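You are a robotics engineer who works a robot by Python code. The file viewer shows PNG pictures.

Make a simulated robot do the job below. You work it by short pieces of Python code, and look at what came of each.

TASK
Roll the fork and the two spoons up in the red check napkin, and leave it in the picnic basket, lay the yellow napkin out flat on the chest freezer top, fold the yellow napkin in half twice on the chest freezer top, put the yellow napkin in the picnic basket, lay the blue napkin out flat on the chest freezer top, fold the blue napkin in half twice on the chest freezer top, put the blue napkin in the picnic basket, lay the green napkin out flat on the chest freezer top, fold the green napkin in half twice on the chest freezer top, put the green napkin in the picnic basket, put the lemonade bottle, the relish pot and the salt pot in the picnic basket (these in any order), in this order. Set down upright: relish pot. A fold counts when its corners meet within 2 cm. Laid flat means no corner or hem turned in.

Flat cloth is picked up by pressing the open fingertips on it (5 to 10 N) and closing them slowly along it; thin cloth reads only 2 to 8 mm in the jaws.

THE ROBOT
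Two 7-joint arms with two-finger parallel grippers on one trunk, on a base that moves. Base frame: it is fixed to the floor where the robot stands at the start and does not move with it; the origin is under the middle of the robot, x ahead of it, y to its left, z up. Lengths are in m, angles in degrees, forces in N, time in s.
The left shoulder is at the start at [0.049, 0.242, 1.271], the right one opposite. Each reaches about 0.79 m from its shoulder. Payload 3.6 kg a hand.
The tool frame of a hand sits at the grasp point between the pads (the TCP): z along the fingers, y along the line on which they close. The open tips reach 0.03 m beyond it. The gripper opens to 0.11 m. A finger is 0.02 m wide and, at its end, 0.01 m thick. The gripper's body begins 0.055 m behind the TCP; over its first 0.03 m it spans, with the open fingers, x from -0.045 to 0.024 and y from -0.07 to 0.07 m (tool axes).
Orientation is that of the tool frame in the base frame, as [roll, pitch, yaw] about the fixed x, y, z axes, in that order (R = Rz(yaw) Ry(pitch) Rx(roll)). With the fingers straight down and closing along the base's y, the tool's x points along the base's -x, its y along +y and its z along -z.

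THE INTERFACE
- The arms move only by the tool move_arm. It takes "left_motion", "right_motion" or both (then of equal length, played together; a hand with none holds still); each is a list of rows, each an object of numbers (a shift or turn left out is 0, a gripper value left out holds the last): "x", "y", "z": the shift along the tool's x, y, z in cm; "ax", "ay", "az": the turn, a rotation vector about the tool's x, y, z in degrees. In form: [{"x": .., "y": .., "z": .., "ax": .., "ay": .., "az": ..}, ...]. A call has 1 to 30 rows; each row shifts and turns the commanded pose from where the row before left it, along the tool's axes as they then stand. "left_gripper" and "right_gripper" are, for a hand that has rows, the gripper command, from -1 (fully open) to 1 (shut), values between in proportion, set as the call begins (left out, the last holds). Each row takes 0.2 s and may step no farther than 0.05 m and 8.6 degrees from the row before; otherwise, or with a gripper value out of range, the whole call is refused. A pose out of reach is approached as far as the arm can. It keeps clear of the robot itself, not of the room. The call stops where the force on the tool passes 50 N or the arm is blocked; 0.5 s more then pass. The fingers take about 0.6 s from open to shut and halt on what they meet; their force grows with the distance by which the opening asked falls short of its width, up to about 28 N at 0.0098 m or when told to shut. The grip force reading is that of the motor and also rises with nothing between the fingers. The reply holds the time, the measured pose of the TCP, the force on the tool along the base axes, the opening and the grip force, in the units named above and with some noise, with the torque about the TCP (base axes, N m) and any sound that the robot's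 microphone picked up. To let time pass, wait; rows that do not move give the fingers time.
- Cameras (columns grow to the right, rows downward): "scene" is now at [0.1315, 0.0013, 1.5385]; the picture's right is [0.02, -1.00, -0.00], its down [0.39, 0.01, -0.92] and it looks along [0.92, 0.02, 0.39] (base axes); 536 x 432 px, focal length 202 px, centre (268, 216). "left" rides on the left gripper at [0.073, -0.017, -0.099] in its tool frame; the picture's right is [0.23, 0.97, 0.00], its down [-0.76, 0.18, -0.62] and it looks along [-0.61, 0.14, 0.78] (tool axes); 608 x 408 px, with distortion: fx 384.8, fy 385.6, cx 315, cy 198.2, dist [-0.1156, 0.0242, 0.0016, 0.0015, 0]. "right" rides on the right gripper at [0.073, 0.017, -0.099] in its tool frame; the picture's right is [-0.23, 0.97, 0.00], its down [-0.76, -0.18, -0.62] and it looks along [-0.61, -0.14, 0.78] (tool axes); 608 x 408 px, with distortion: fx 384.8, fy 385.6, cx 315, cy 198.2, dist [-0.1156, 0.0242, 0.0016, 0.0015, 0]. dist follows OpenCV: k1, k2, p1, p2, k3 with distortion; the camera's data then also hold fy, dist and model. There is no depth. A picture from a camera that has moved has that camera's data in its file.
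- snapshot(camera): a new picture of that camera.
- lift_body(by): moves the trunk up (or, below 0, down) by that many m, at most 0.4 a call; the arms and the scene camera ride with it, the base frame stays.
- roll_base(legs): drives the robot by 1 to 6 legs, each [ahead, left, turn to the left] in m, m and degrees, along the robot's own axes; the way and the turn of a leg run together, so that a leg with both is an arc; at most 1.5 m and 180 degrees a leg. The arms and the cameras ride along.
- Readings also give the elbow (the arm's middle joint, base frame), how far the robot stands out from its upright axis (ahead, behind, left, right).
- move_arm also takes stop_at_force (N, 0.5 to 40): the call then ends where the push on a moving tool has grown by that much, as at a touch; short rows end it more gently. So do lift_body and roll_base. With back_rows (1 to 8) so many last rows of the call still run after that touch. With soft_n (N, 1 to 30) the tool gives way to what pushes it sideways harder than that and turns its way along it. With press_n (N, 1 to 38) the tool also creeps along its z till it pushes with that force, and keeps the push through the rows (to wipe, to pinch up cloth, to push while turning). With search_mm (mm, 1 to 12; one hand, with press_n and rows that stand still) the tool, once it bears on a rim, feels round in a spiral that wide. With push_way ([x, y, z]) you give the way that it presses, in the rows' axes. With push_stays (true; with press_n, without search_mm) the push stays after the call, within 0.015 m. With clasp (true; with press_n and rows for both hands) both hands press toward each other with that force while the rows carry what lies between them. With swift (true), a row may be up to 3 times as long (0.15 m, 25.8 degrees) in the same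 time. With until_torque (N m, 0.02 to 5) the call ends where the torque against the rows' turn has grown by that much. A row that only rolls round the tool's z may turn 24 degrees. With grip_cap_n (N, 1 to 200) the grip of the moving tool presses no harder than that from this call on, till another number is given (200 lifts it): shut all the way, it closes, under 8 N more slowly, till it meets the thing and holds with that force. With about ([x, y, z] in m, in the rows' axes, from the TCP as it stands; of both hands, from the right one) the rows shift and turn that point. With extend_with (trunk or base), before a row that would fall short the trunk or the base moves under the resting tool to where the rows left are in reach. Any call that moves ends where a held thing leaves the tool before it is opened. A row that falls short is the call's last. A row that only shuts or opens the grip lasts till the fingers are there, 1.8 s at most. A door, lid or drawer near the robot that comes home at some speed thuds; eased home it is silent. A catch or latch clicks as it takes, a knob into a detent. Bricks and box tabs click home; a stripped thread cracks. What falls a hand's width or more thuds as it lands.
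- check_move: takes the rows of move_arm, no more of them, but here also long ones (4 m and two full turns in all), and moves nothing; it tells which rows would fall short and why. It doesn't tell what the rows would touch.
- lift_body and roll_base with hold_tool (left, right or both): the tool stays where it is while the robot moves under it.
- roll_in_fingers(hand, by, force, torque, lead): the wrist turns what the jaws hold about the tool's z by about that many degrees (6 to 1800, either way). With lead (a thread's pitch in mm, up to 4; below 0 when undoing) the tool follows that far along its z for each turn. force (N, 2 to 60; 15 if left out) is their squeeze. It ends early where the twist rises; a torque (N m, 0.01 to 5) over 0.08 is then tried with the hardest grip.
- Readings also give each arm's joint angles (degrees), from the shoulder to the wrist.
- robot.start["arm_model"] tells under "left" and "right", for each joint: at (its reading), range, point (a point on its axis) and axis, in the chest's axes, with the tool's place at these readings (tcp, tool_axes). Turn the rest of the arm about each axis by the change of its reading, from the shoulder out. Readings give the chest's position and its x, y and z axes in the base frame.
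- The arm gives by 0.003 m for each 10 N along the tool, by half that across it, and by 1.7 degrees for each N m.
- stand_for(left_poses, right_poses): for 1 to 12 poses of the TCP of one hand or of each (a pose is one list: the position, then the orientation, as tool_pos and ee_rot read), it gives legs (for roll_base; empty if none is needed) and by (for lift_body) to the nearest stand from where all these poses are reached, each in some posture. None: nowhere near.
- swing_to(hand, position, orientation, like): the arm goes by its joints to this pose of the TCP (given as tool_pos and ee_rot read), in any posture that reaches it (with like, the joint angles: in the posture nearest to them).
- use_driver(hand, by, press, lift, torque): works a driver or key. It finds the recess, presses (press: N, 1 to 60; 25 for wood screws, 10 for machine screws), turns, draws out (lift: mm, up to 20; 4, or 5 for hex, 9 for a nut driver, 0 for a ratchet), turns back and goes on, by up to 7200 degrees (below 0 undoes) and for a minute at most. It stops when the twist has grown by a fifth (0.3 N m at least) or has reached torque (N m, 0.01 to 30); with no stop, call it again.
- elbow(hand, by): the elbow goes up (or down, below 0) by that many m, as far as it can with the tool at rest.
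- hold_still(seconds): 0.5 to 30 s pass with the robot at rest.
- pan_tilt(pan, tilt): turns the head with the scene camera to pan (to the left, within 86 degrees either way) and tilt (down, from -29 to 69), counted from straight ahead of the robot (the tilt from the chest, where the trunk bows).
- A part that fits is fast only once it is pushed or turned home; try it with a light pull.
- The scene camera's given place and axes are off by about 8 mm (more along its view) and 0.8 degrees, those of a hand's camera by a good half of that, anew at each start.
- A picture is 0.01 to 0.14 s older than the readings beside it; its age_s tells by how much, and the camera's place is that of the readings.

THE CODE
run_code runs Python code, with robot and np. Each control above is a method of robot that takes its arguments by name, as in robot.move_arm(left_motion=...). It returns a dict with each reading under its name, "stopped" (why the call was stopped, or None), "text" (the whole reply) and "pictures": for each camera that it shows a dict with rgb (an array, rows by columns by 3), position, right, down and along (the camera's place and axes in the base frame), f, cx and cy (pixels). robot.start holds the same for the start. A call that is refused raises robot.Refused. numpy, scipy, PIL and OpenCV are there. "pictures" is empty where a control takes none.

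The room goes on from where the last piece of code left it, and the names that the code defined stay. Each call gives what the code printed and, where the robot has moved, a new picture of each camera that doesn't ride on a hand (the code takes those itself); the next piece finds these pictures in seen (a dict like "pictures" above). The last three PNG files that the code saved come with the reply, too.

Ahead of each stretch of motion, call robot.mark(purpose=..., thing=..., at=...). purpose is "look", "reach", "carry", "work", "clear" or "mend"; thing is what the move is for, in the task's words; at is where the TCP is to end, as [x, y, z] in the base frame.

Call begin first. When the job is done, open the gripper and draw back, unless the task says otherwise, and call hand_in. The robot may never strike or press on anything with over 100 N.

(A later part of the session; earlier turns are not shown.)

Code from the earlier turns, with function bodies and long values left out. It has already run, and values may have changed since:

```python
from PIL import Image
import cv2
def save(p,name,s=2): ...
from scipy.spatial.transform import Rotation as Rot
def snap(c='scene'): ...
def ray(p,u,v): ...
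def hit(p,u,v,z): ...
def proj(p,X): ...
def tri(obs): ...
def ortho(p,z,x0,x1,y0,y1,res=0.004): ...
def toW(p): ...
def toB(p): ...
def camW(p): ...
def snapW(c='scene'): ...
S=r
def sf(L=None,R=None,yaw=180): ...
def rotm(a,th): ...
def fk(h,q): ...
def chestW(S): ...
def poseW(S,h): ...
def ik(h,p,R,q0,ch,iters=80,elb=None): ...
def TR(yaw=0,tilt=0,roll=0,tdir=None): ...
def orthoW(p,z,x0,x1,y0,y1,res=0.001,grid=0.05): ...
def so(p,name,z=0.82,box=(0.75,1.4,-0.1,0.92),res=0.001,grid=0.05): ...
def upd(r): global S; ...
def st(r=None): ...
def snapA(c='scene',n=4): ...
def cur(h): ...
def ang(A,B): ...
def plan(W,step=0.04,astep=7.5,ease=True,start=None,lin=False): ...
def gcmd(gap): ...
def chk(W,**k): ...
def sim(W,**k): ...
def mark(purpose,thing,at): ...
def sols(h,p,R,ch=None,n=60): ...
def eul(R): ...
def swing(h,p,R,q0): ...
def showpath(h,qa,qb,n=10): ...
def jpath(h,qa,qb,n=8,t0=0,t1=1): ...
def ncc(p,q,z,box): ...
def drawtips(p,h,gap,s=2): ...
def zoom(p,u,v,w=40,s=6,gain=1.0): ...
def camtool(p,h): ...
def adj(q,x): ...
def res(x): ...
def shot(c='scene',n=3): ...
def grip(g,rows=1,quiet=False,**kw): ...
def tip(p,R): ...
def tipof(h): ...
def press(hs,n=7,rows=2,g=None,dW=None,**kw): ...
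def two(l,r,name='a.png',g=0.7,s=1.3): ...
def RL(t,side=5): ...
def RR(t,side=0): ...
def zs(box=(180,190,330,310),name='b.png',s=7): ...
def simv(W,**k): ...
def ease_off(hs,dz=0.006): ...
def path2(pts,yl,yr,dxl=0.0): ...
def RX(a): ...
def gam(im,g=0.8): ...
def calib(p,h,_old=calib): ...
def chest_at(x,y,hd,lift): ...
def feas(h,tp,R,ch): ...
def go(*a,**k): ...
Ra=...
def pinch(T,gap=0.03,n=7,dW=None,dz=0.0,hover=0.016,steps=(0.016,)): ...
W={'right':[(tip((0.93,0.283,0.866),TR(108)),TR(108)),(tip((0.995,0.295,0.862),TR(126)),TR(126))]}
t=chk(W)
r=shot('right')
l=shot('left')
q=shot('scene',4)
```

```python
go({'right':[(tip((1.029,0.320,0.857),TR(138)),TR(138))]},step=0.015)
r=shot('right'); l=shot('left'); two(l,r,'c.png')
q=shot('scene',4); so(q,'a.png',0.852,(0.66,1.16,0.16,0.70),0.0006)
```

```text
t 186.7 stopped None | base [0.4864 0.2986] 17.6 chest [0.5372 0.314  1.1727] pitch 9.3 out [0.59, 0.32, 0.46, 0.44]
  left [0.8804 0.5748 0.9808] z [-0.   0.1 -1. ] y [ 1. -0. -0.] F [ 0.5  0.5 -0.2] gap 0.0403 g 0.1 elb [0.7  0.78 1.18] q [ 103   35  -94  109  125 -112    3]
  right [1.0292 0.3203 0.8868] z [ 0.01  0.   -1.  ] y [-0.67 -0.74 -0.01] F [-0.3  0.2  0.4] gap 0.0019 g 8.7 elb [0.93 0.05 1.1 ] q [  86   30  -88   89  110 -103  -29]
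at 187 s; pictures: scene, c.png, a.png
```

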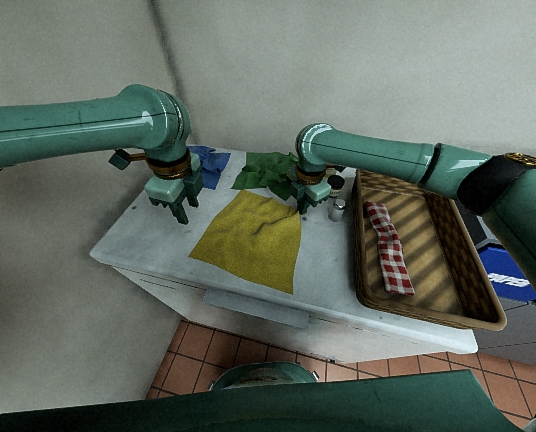

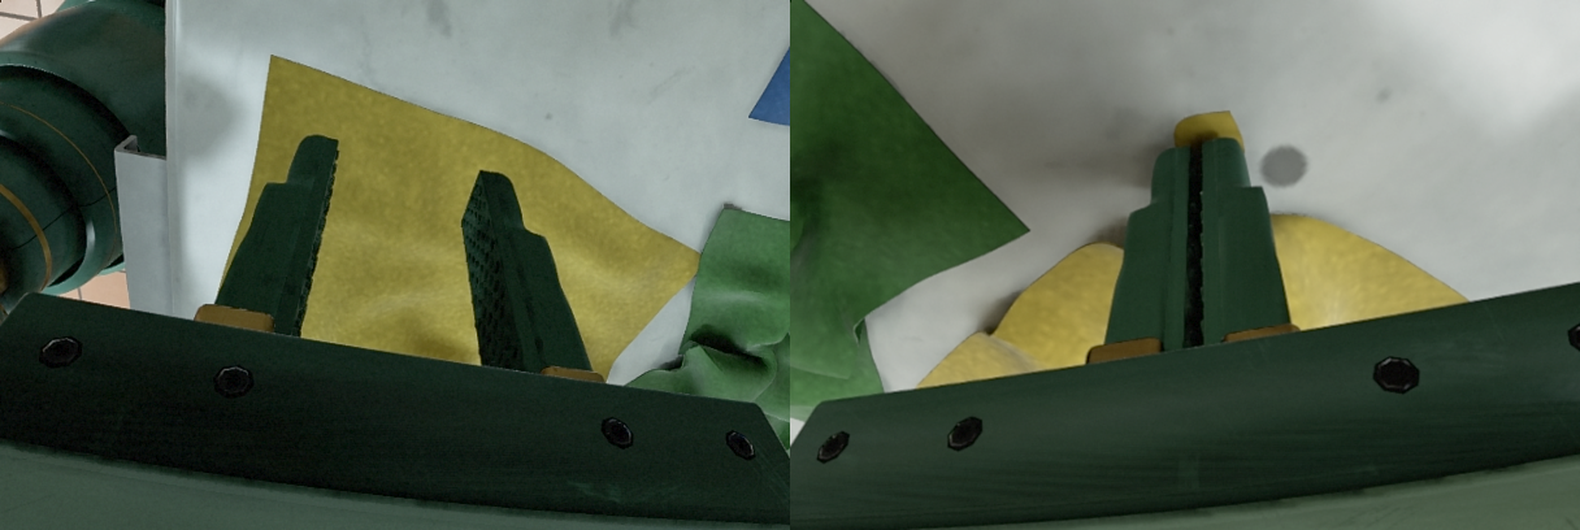

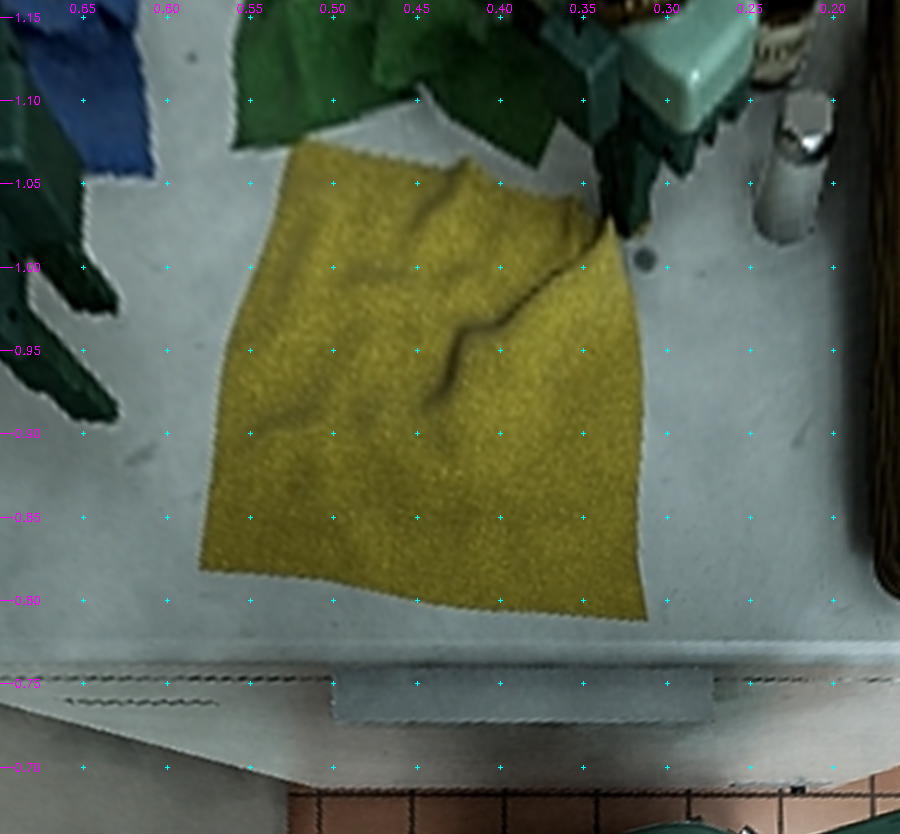

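```python
go({'right':[(tip((1.031,0.296,0.8545),TR(135)),TR(135))]},step=0.012,quiet=True)
mark('clear','yellow napkin',(1.03,0.30,0.93))
press(['right'],3,rows=2)
press(['right'],3,rows=2,g=0.034)
go({'right':[(tip((1.031,0.296,0.875),TR(135)),None),(tip((1.02,0.30,0.915),TR(95)),TR(95))]},step=0.025)
r=shot('right'); l=shot('left'); two(l,r,'c.png')
q=shot('scene',4); so(q,'a.png',0.852,(0.72,1.16,0.16,0.70),0.0006)
```

```text
press [('right', array([1.0308, 0.2954, 0.8533]), array([-0. ,  0.2,  0.7]), 0.0019, 8.6)] None 188.6
press [('right', array([1.0314, 0.2957, 0.8519]), array([-0.4,  0.2,  1.3]), 0.0338, 0.1)] None 189.5
t 191.5 stopped None | base [0.4864 0.2987] 17.6 chest [0.5373 0.3141 1.1727] pitch 9.3 out [0.57, 0.32, 0.46, 0.46]
  left [0.8804 0.5748 0.9807] z [-0.   0.1 -1. ] y [ 1. -0. -0.] F [0.4 0.2 0. ] gap 0.0403 g 0.1 elb [0.7  0.78 1.18] q [ 103   35  -94  109  125 -112    3]
  right [1.0201 0.3006 0.9445] z [ 0.  0. -1.] y [-1.   -0.09 -0.  ] F [-0.2  0.4 -0.7] gap 0.0338 g 0.1 elb [0.93 0.02 1.16] q [  97   35  -93   96  120 -103   16]
at 191 s; pictures: scene, c.png, a.png
```

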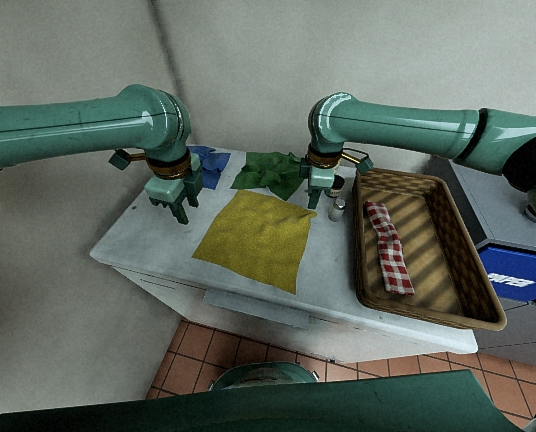

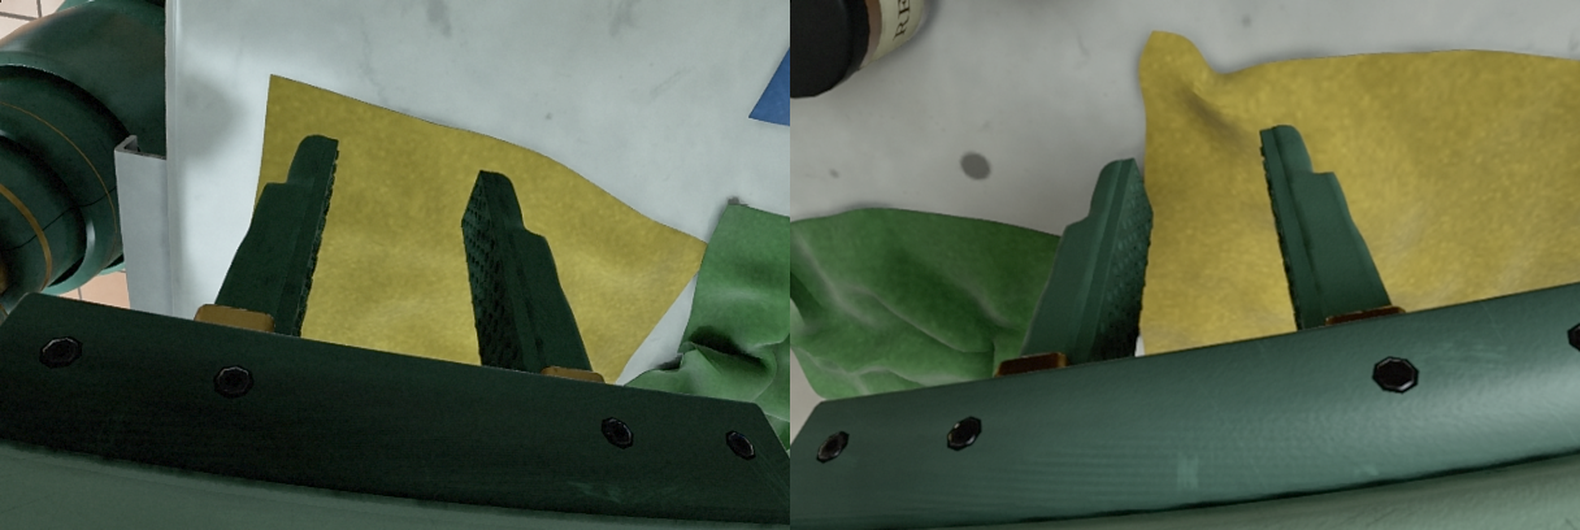

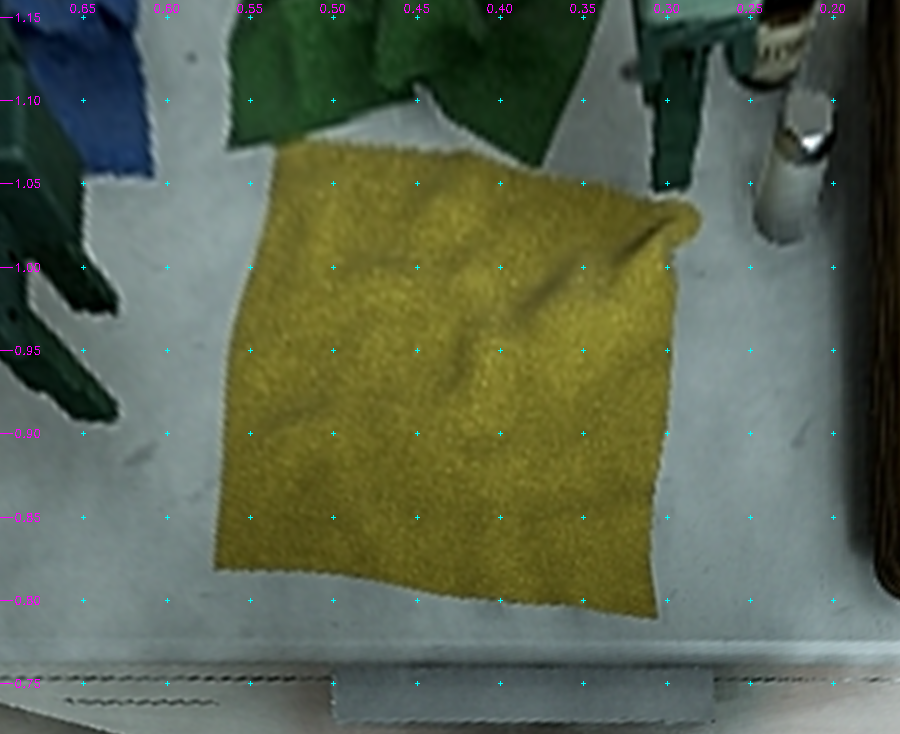

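```python
r=shot('right',6)
Image.fromarray(np.concatenate([zoom(r,305,60,60,6),cv2.resize(zoom(shot('scene',8),310,213,15,24),(720,720))],1)).save('a.png')
so(r,'b.png',0.853,(0.94,1.10,0.24,0.42),0.0002,0.01)
```

```text
at 191 s; pictures: a.png, b.png
```

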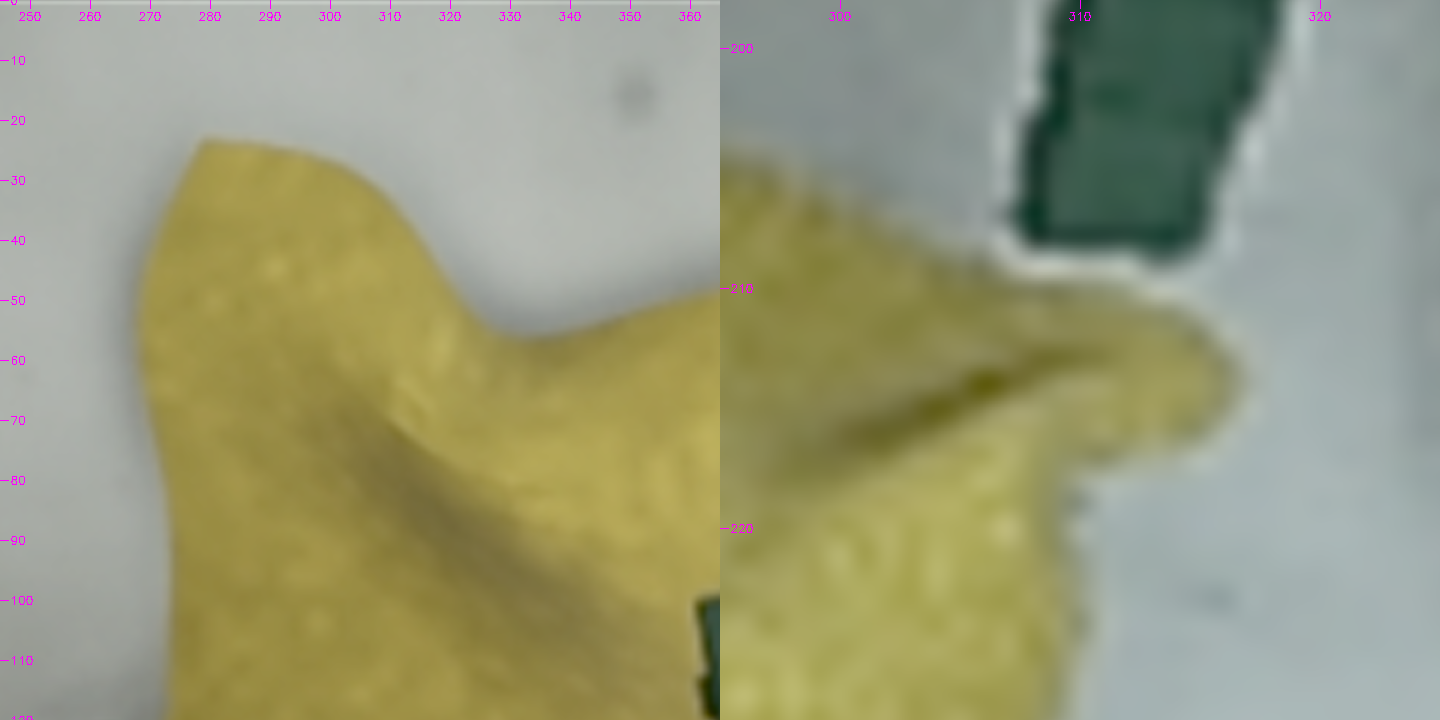

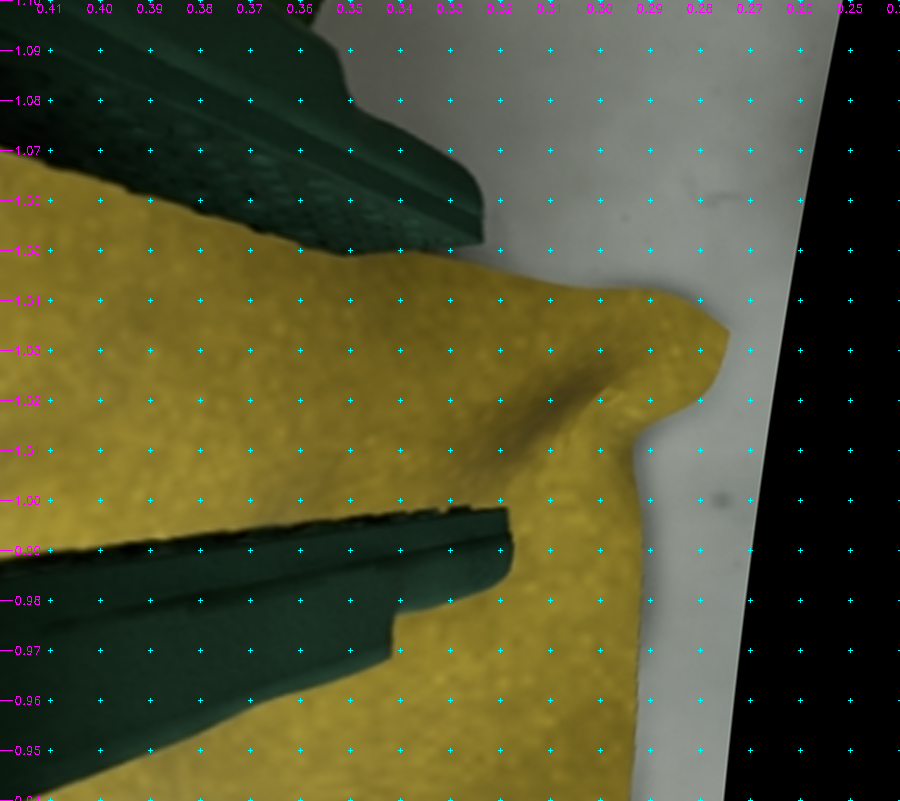

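```python
W={'right':[(tip((1.021,0.296,0.885),TR(100)),TR(110)),(tip((1.021,0.296,0.868),TR(120)),TR(120))],'left':[((0.98,0.54,0.955),TR(-92,3,tdir=90)),(tip((1.05,0.512,0.90),TR(-95)),TR(-95))]}
simv(W); t=chk(W)
mark('work','yellow napkin',(1.021,0.296,0.882))
if 'every' in t:
    go(W,grip={'right':0.002,'left':0.03},step=0.03,quiet=True)
    go({'right':[(tip((1.021,0.296,0.8535),TR(120)),None)]},step=0.008,quiet=True)
    press(['right'],4,rows=3)
    press(['right'],4,rows=2,g=0.03)
    go({'right':[(tip((1.021,0.296,0.868),TR(120)),None),(tip((1.021,0.296,0.89),TR(84)),TR(84))]},step=0.02)
r=shot('right'); l=shot('left')
Image.fromarray(gam(np.concatenate([orthoW(l,0.853,0.96,1.12,0.42,0.58,0.00025,0.01*2),orthoW(r,0.853,0.96,1.12,0.24,0.40,0.00025,0.02)],1))).save('b.png')
q=shot('scene',4); so(q,'a.png',0.852,(0.72,1.16,0.16,0.70),0.0006)
```

```text
right err 0.0002 q [  89.   35.  -90.   94.  113. -102.  -11.] elb [0.93 0.02 1.12] maxY 0.024 minZ 1.120 margin j5 45
left err 0.0001 q [  92.    2.  -85.   49.  116. -107.  -32.] elb [0.78 0.63 1.13] maxY 0.769 minZ 1.132 margin j2 25
rows 6 | every row is in reach
press [('right', array([1.0211, 0.2955, 0.852 ]), array([ 0.4, -0.9,  6.3]), 0.0, 21.7)] None 195.5
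press [('right', array([1.0214, 0.2959, 0.852 ]), array([ 0.1, -0.3,  3.4]), 0.0298, 0.0)] None 196.3
t 198.1 stopped None | base [0.4864 0.2987] 17.6 chest [0.5373 0.314  1.1727] pitch 9.3 out [0.66, 0.32, 0.3, 0.46]
  left [1.0496 0.5124 0.9297] z [ 0.    0.01 -1.  ] y [ 1.   -0.08 -0.  ] F [0.2 0.5 0.1] gap 0.0302 g 0.0 elb [0.78 0.63 1.13] q [  92    2  -86   50  116 -107  -31]
  right [1.0212 0.2962 0.9179] z [-0.  0. -1.] y [-0.99  0.1   0.  ] F [-0.1  0.2 -0.2] gap 0.03 g 0.1 elb [0.93 0.02 1.15] q [  94   35  -94   95  116 -100   25]
at 198 s; pictures: scene, b.png, a.png
```

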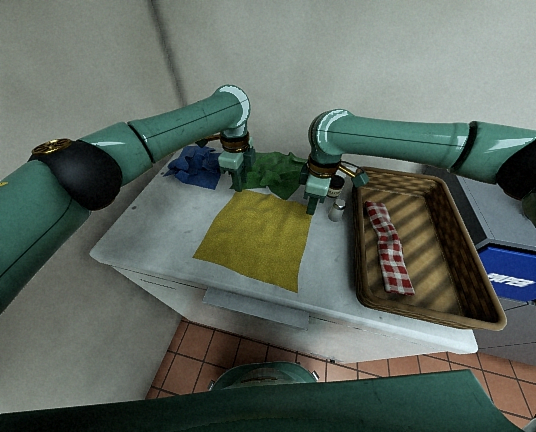

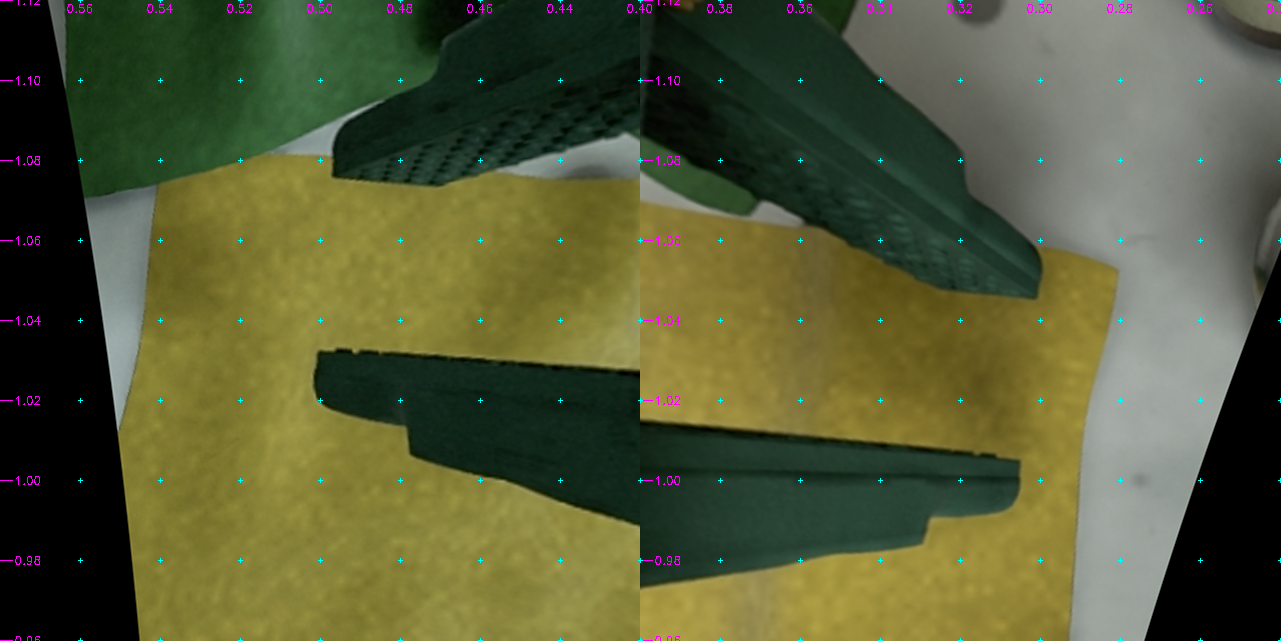

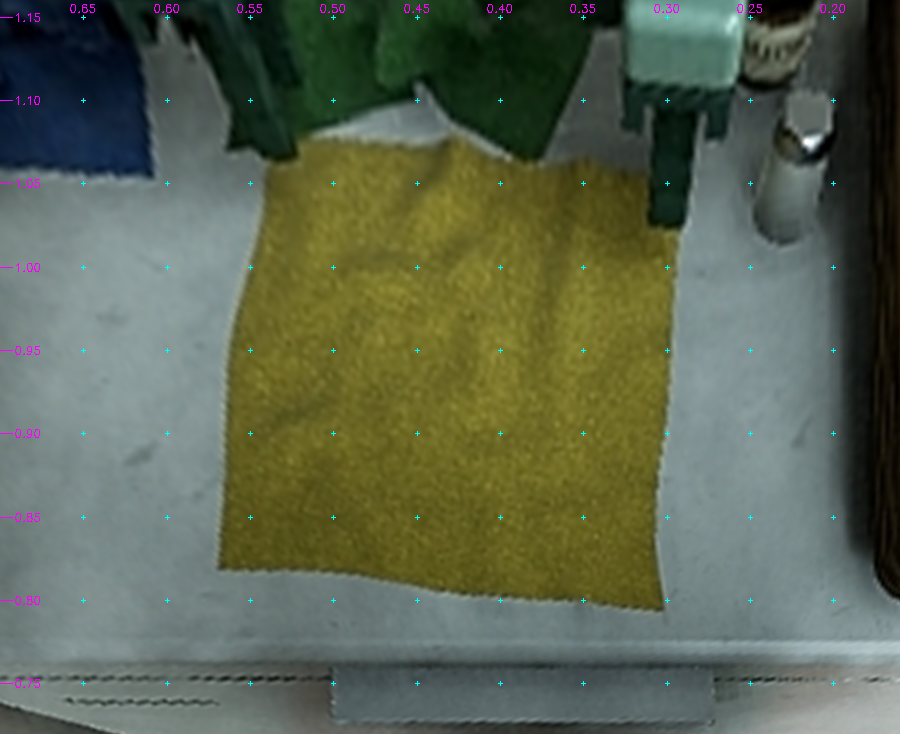

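```python
upd(robot.hold_still(seconds=1.0))
mark('reach','yellow napkin',(1.033,0.302,0.882))
pinch({'left':((1.056,0.513),TR(-93)),'right':((1.034,0.302),TR(84))})
r=shot('right'); l=shot('left'); two(l,r)
```

```text
press [('left', array([1.0558, 0.5124, 0.8559]), array([0.8, 1.2, 7.2]), 0.0304, 0.0), ('right', array([1.0335, 0.3013, 0.8519]), array([-0.5, -0.9,  7.3]), 0.03, 0.1)] None 201.2
press [('left', array([1.0557, 0.5124, 0.8561]), array([0.5, 0.6, 5.1]), 0.0168, 0.1), ('right', array([1.0334, 0.3019, 0.8519]), array([-1. , -0.8,  7.5]), 0.0166, 1.4)] None 202.7
press [('left', array([1.0562, 0.5126, 0.856 ]), array([1.2, 0.5, 8. ]), 0.0, 21.6), ('right', array([1.0332, 0.3017, 0.852 ]), array([-0.7, -0.5,  6.9]), 0.0, 8.5)] None 208.3
eased [('left', array([1.0558, 0.5121, 0.8584]), 0.0, 22.1), ('right', array([1.0341, 0.3014, 0.8551]), 0.0, 8.2)]
at 209 s; pictures: scene, a.png
```

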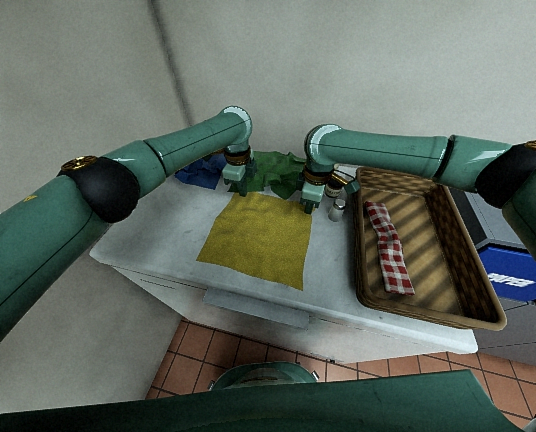

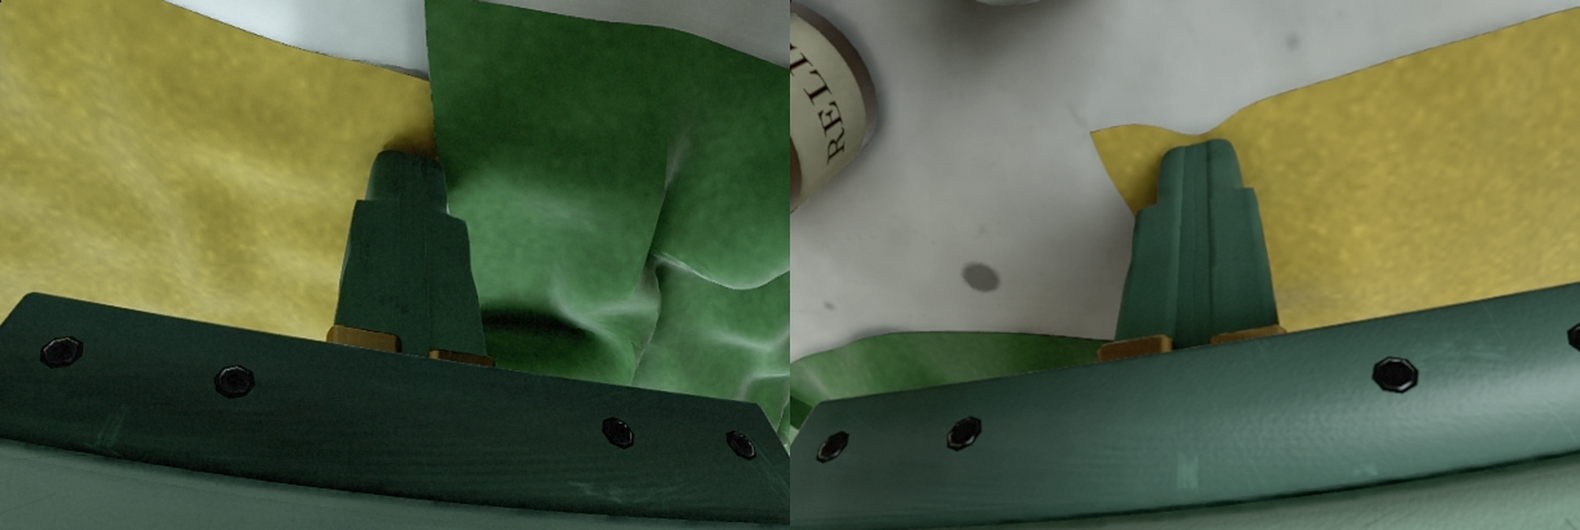

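```python
mark('mend','yellow napkin',(1.04,0.30,0.91))
go({'right':[(tip((1.040,0.300,0.885),TR(86)),TR(86))],'left':[(tip((1.03,0.515,0.90),TR(-90)),TR(-90))]},step=0.02)
r=shot('right'); l=shot('left')
Image.fromarray(gam(np.concatenate([orthoW(l,0.853,0.96,1.12,0.42,0.58,0.00025,0.01*2),orthoW(r,0.853,0.96,1.12,0.24,0.40,0.00025,0.02)],1))).save('b.png')
q=shot('scene',4); so(q,'a.png',0.852,(0.72,1.16,0.16,0.70),0.0006)
```

```text
t 210.4 stopped None | base [0.4864 0.2987] 17.6 chest [0.5374 0.314  1.1727] pitch 9.3 out [0.65, 0.32, 0.32, 0.45]
  left [1.0307 0.5155 0.9298] z [-0.  0. -1.] y [ 1.    0.01 -0.  ] F [ 0.1  0.5 -0.3] gap 0.0 g 21.6 elb [0.78 0.65 1.13] q [  92    7  -86   59  116 -108  -21]
  right [1.0396 0.2999 0.915 ] z [-0.  0. -1.] y [-1.    0.07  0.  ] F [-0.   0.4 -0.5] gap 0.0 g 8.1 elb [0.93 0.03 1.14] q [  94   33  -93   90  116 -100   20]
at 210 s; pictures: scene, b.png, a.png
```

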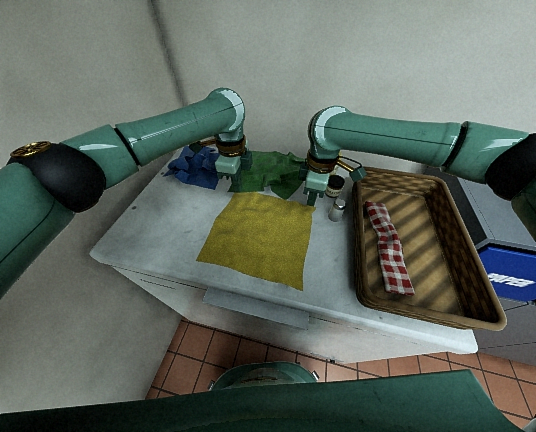

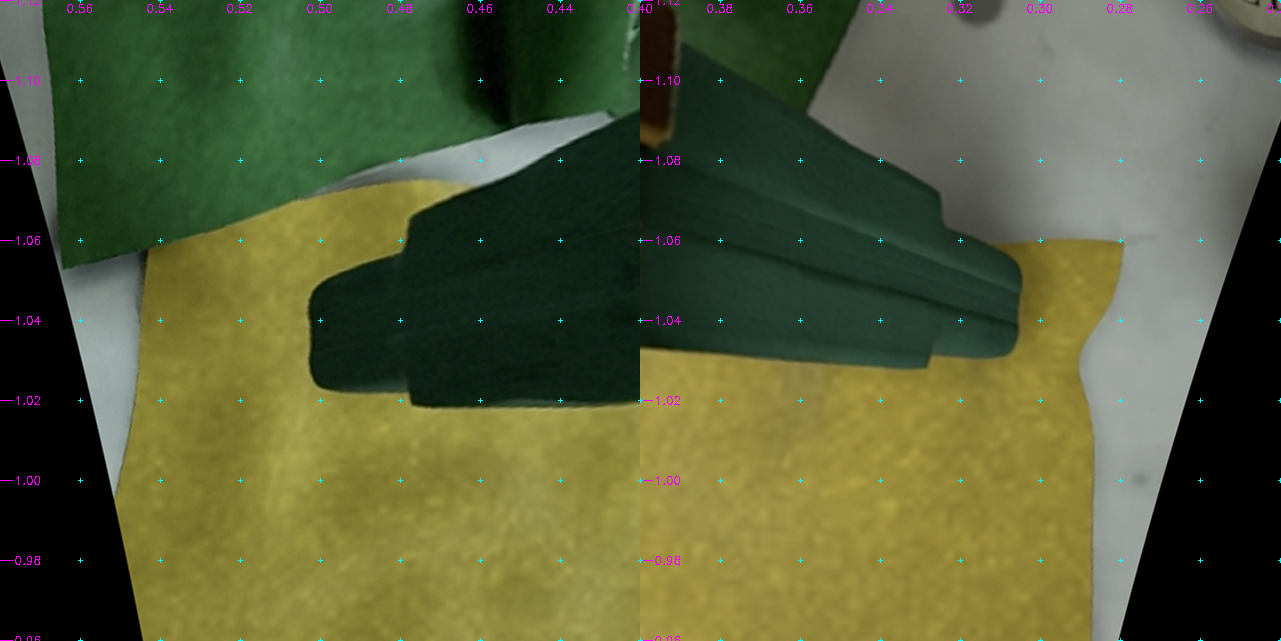

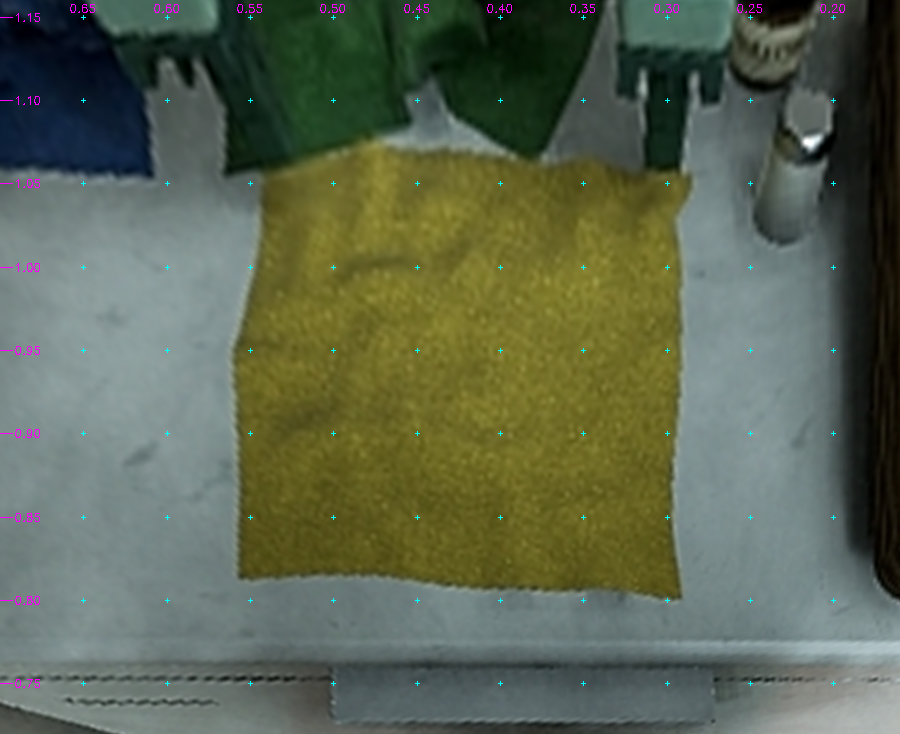

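```python
Rp=RL(4,0)
W={'left':[(tip((1.074,0.553,0.875),Rp),Rp),(tip((1.078,0.553,0.857),Rp),Rp)]}
W2={'left':W['left']+[(tip((1.098,0.578,0.855),Rp),Rp)]}
simv(W2); t=chk(W2)
mark('mend','green napkin',(1.098,0.578,0.884))
if 'every' in t:
    go(W,step=0.02,quiet=True)
    press(['left'],3,rows=2)
    press(['left'],3,rows=4,dW=(0.02,0.025,0))
    print(S['left_torque'])
    go({'left':[(cur('left')[0]+[-0.004,-0.004,0.025],Rp),(tip((1.045,0.525,0.89),TR(-90)),TR(-90))],'right':[(None,None),(tip((1.043,0.297,0.885),TR(88)),TR(88))]},grip={'left':0.0,'right':0.032},step=0.025,quiet=True)
    grip({'left':0.032})
r=shot('right'); l=shot('left')
Image.fromarray(gam(np.concatenate([orthoW(l,0.853,0.96,1.12,0.42,0.58,0.00025,0.01*2),orthoW(r,0.853,0.96,1.12,0.24,0.40,0.00025,0.02)],1))).save('b.png')
```

```text
left err 0.005 q [ 89. -12. -72.   6.  97. -93. -62.] elb [0.79 0.58 1.12] maxY 0.648 minZ 1.112 margin j4 4
rows 4 | left hand would fall short: row 4 (row 4: the arm is stretched; short by 0.005 m and 0.0 degrees; the last pose is in reach with the trunk moved by -0.15 m; with extend_with the robot looks for a place from which the rows are in reach)
at 210 s; pictures: scene, b.png
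```

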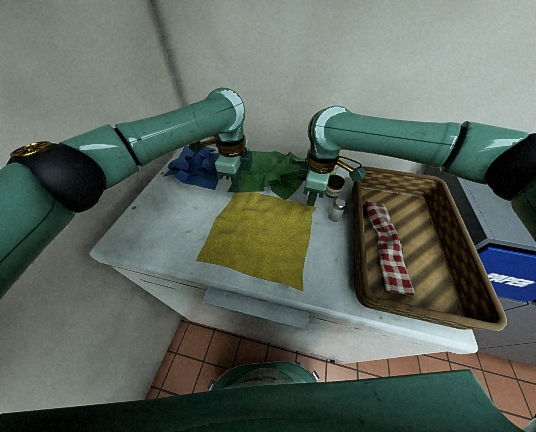

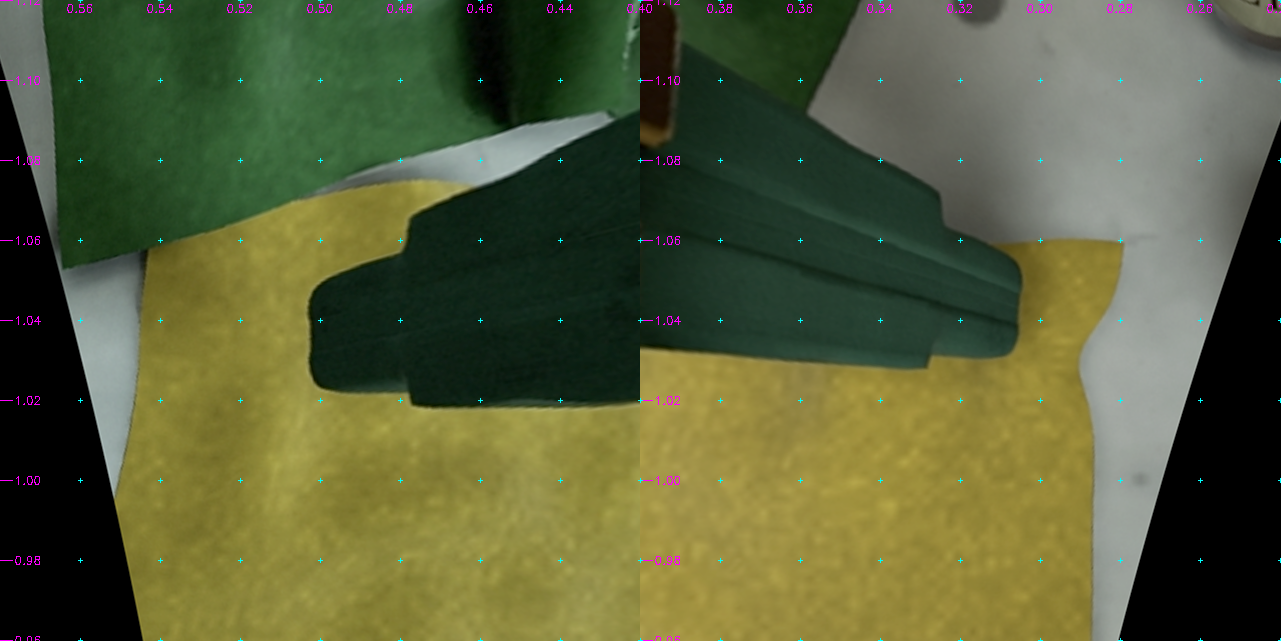

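```python
Rp=RL(9,0)
W={'left':[(tip((1.074,0.555,0.875),Rp),Rp),(tip((1.079,0.555,0.8575),Rp),Rp)]}
W2={'left':W['left']+[(tip((1.099,0.580,0.855),Rp),Rp)]}
simv(W2); t=chk(W2)
if 'every' in t:
    go(W,step=0.02,quiet=True)
    press(['left'],4,rows=3)
    press(['left'],4,rows=4,dW=(0.02,0.025,0))
    print(S['left_torque'])
    go({'left':[(cur('left')[0]+[-0.004,-0.004,0.025],Rp),(tip((1.045,0.525,0.89),TR(-90)),TR(-90))],'right':[(None,None),(tip((1.043,0.297,0.885),TR(88)),TR(88))]},grip={'left':0.032,'right':0.032},step=0.025)
r=shot('right'); l=shot('left')
Image.fromarray(gam(np.concatenate([orthoW(l,0.853,0.96,1.12,0.42,0.58,0.00025,0.01*2),orthoW(r,0.853,0.96,1.12,0.24,0.40,0.00025,0.02)],1))).save('b.png')
```

```text
left err 0.0001 q [ 87.   2. -81.  35. 100. -90. -48.] elb [0.78 0.63 1.11] maxY 0.660 minZ 1.104 margin j2 25
rows 4 | every row is in reach
press [('left', array([1.0793, 0.5545, 0.857 ]), array([1. , 0.7, 5.4]), 0.0, 21.8)] None 212.8
press [('left', array([1.0987, 0.5796, 0.858 ]), array([-0. , -0.7,  3.6]), 0.0, 21.5)] None 214.1
[0.07, 0.01, 0.02]
t 215.5 stopped None | base [0.4864 0.2987] 17.6 chest [0.5372 0.3139 1.1727] pitch 9.3 out [0.66, 0.32, 0.31, 0.46]
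  left [1.0448 0.5249 0.9189] z [ 0.  0. -1.] y [1. 0. 0.] F [0.3 0.1 0. ] gap 0.0319 g 0.0 elb [0.78 0.64 1.12] q [  89    5  -81   52  112 -109  -26]
  right [1.0433 0.2973 0.9151] z [ 0.  0. -1.] y [-1.    0.03 -0.  ] F [-0.1  0.1 -0.5] gap 0.0319 g 0.1 elb [0.93 0.03 1.14] q [  93   34  -93   89  116 -101   17]
at 216 s; pictures: scene, b.png
```

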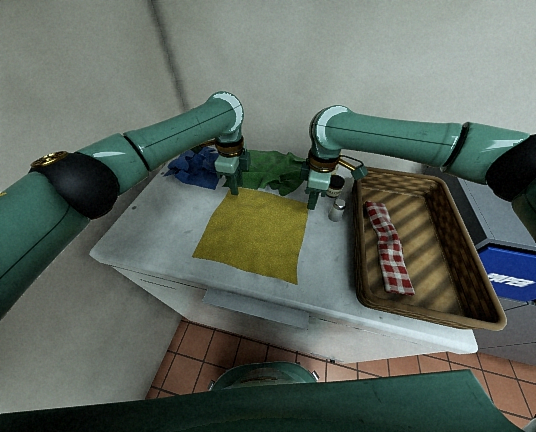

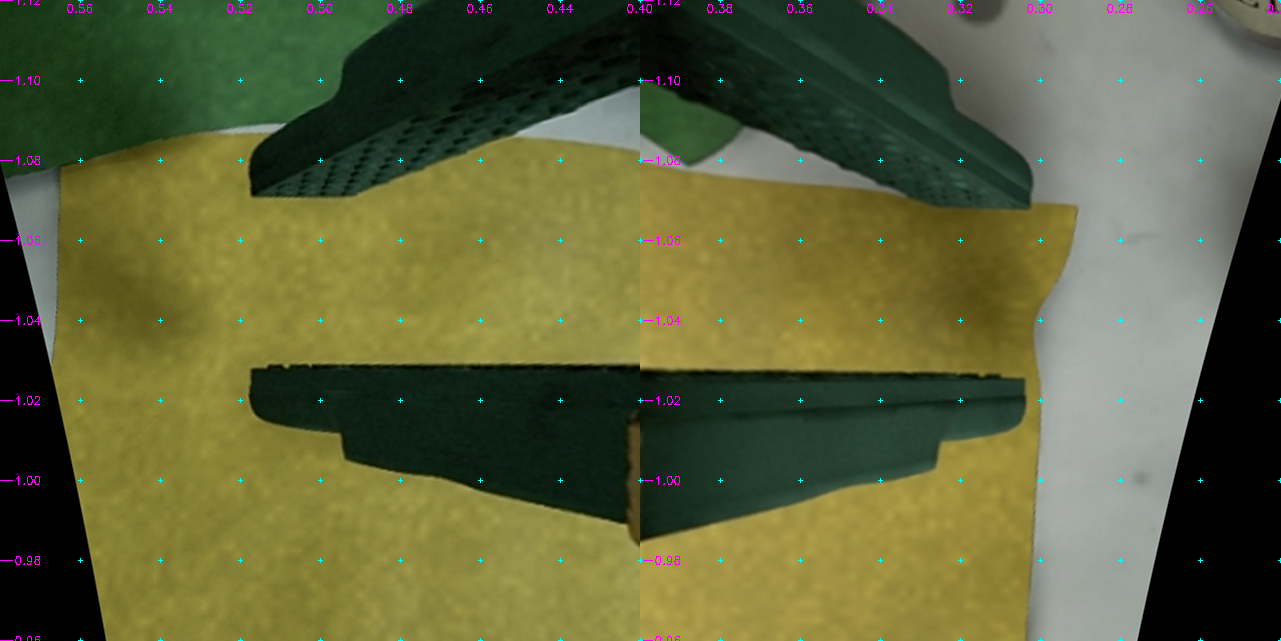

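```python
def tq(h):
    p,R=cur(h); T=R.T@toW(S[h+'_torque']); F=R.T@toW(S[h+'_contact_force']); return T,F
T0={h:tq(h) for h in ('left','right')}; print(T0)
mark('mend','yellow napkin',(1.015,0.31,0.882))
go({'left':[(tip((1.045,0.545,0.872),TR(-90)),TR(-90)),(tip((1.045,0.545,0.857),TR(-90)),None)],'right':[(tip((1.043,0.312,0.87),TR(88)),TR(88)),(tip((1.043,0.312,0.854),TR(88)),None)]},step=0.015,quiet=True)
press(['left','right'],5,rows=3)
print({h:(tq(h)[0]-T0[h][0],tq(h)[1]-T0[h][1]) for h in T0})
press(['left','right'],5,rows=5,dW={'left':(-0.034,-0.008,0),'right':(-0.024,-0.008,0)})
print({h:(tq(h)[0]-T0[h][0],tq(h)[1]-T0[h][1]) for h in T0})
r=shot('right'); l=shot('left')
Image.fromarray(gam(np.concatenate([orthoW(l,0.853,0.96,1.12,0.44,0.60,0.00025,0.01*2),orthoW(r,0.853,0.96,1.12,0.24,0.40,0.00025,0.02)],1))).save('b.png')
q=shot('scene',4); so(q,'a.png',0.852,(0.72,1.16,0.16,0.70),0.0006)
```

```text
{'left': (array([ 0.0498, -0.0052, -0.0198]), array([0.1313, 0.2877, 0.0015])), 'right': (array([0.0212, 0.0071, 0.01  ]), array([-0.084 ,  0.1131,  0.5001]))}
press [('left', array([1.0453, 0.5446, 0.8554]), array([-0.9,  0.7,  5.7]), 0.0319, 0.0), ('right', array([1.0434, 0.3115, 0.8519]), array([-0.3, -0.9,  5.6]), 0.0319, 0.0)] None 217.6
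{'left': (array([-0.107 ,  0.0321, -0.0003]), array([ 0.5913, -1.1544, -5.702 ])), 'right': (array([-0.1033,  0.0551, -0.0099]), array([ 1.0216,  0.1463, -6.1023]))}
press [('left', array([1.0117, 0.5368, 0.8543]), array([1.4, 0.6, 5.2]), 0.0319, 0.5), ('right', array([1.02  , 0.3047, 0.8518]), array([0.7, 0.7, 4.9]), 0.0319, 0.0)] None 219.1
{'left': (array([-0.083 , -0.021 ,  0.0096]), array([ 0.4591,  1.1826, -5.1918])), 'right': (array([-0.0056, -0.0396,  0.0001]), array([-0.6483, -0.8377, -5.3939]))}
at 219 s; pictures: scene, b.png, a.png
```

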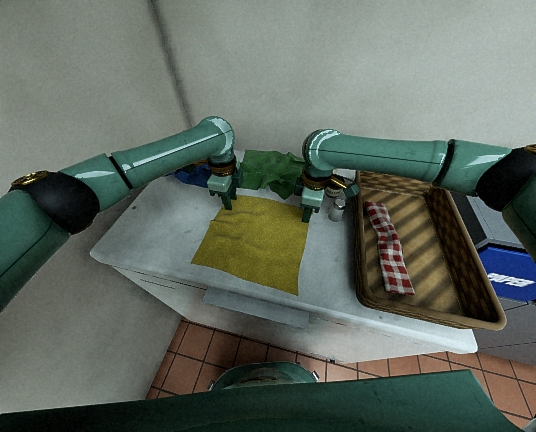

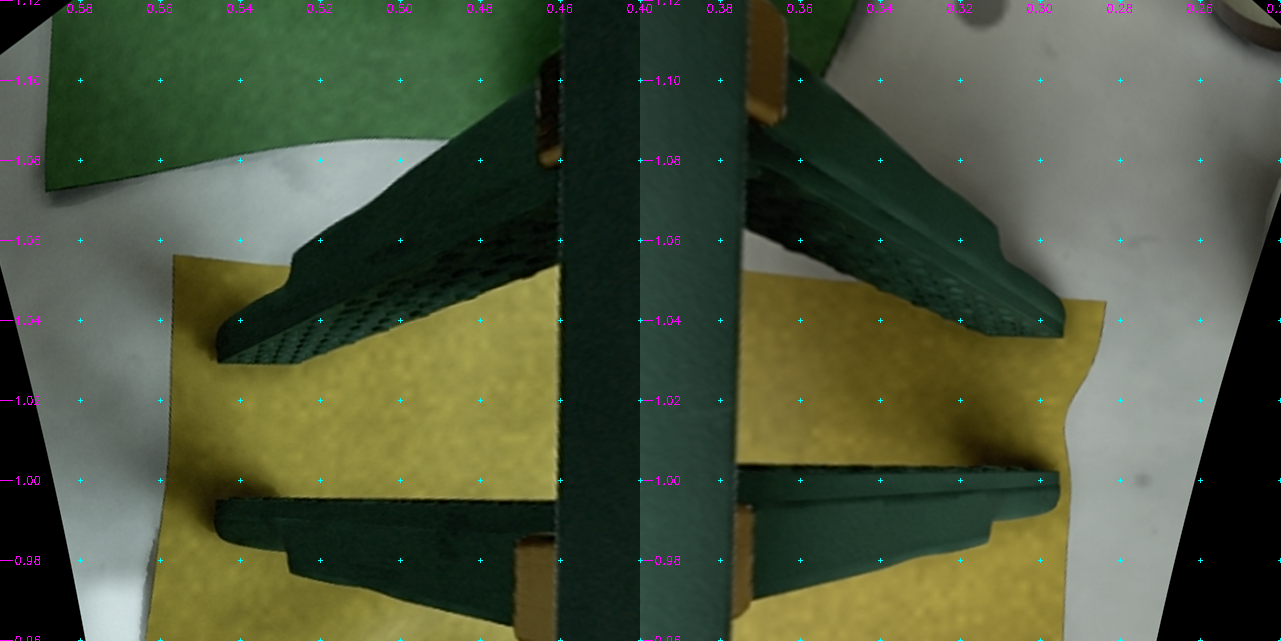

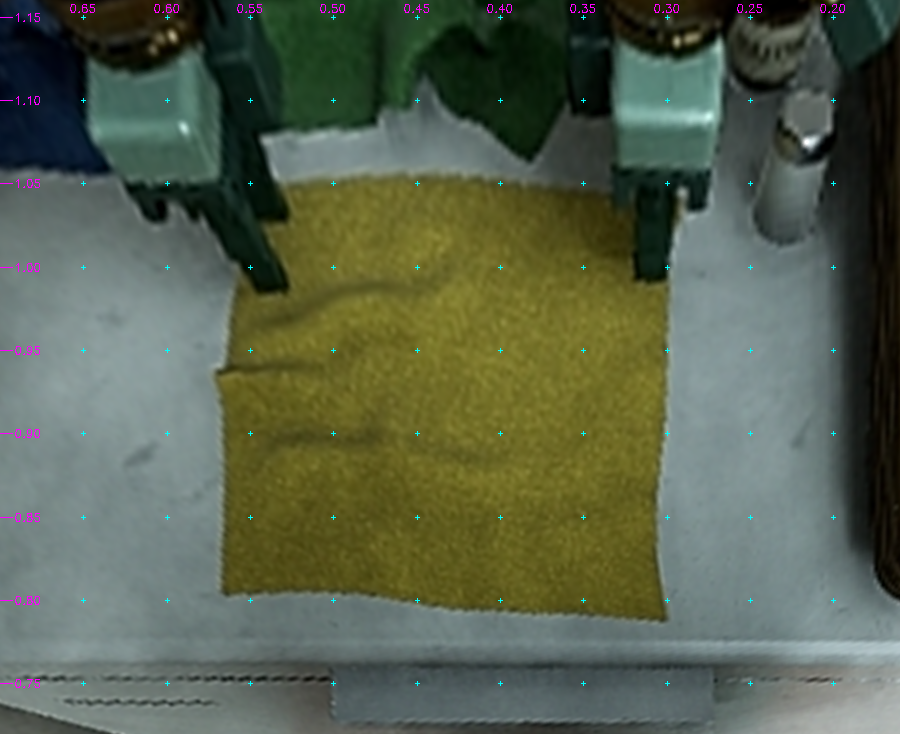

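```python
def loadoff(h,T0):
    T,F=tq(h); T=T-T0[h][0]; F=F-T0[h][1]
    return (T[0]+0.03*F[1])/min(F[2],-1.0), F[2]
LEV={'left':-0.4,'right':-0.3}
def pinch(T,gap=0.032,n=7,dz=0.0,hover=0.014,cap=7.5,close=True,via=None):
    W={}
    for h,(xy,R) in T.items():
        R=R@Rot.from_euler('x',LEV[h],degrees=True).as_matrix()
        zc=0.8545+(0.003 if h=='left' else 0)+0.01*abs(R[2,0])+dz
        W[h]=([(cur(h)[0]+[0,0,via],None)] if via else [])+[(tip((*xy,zc+hover),R),R),(tip((*xy,zc),R),R)]
    go(W,grip={h:gap for h in T},step=0.015,quiet=True,hold=2)
    T0={h:tq(h) for h in T}
    press(list(T),n,rows=4)
    for it in range(3):
        ys={h:loadoff(h,T0) for h in T}; print('  load offset',{h:np.round(v,4) for h,v in ys.items()})
        lim=(gap/2+0.005)
        c={h:(-0.45*np.clip(ys[h][0]/lim,-1,1) if abs(ys[h][0])>0.35*lim else 0.0) for h in T}
        if not any(c.values()): break
        upd(robot.move_arm(**{h+'_motion':[{'ax':float(c[h])},{'x':0.0},{'x':0.0}] for h in T},press_n=n))
        print('  level',c)
    if close:
        press(list(T),n,rows=2,g=0.0,grip_cap_n=cap)
        ease_off(list(T))
def ease_off(hs,dz=0.006):
    upd(robot.move_arm(**{h+'_motion':[{'z':-dz*100},{'x':0.0}] for h in hs},**{h+'_gripper':1.0 for h in hs},grip_cap_n=25))
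    print('eased',[(h,tipof(h),S[h+'_finger_gap'],S[h+'_grip_force']) for h in hs])
mark('reach','yellow napkin',(1.024,0.301,0.882))
pinch({'left':((1.0335,0.541),TR(-89)),'right':((1.024,0.301),TR(86))},via=0.009,hover=0.004)
r=shot('right'); l=shot('left'); two(l,r)
```

```text
press [('left', array([1.0328, 0.5414, 0.855 ]), array([1.5, 1.2, 7.2]), 0.0319, 0.1), ('right', array([1.0233, 0.2999, 0.852 ]), array([ 0.1, -0.5,  7.2]), 0.0319, 0.1)] None 221.3
  load offset {'left': array([-0.0084, -7.1917]), 'right': array([-0.0144, -5.9074])}
  level {'left': np.float64(0.18054731917934574), 'right': np.float64(0.30765810631865825)}
  load offset {'left': array([ 0.0036, -6.6978]), 'right': array([ 0.0013, -6.3043])}
press [('left', array([1.033, 0.541, 0.855]), array([-0.7,  0.3,  6.6]), 0.0, 1.0), ('right', array([1.0238, 0.3008, 0.8521]), array([-1. ,  0.8,  6.6]), 0.0017, 15.9)] None 227.5
eased [('left', array([1.0327, 0.5417, 0.8573]), 0.0, 0.1), ('right', array([1.024 , 0.3001, 0.854 ]), 0.0017, 28.1)]
at 228 s; pictures: scene, a.png
```

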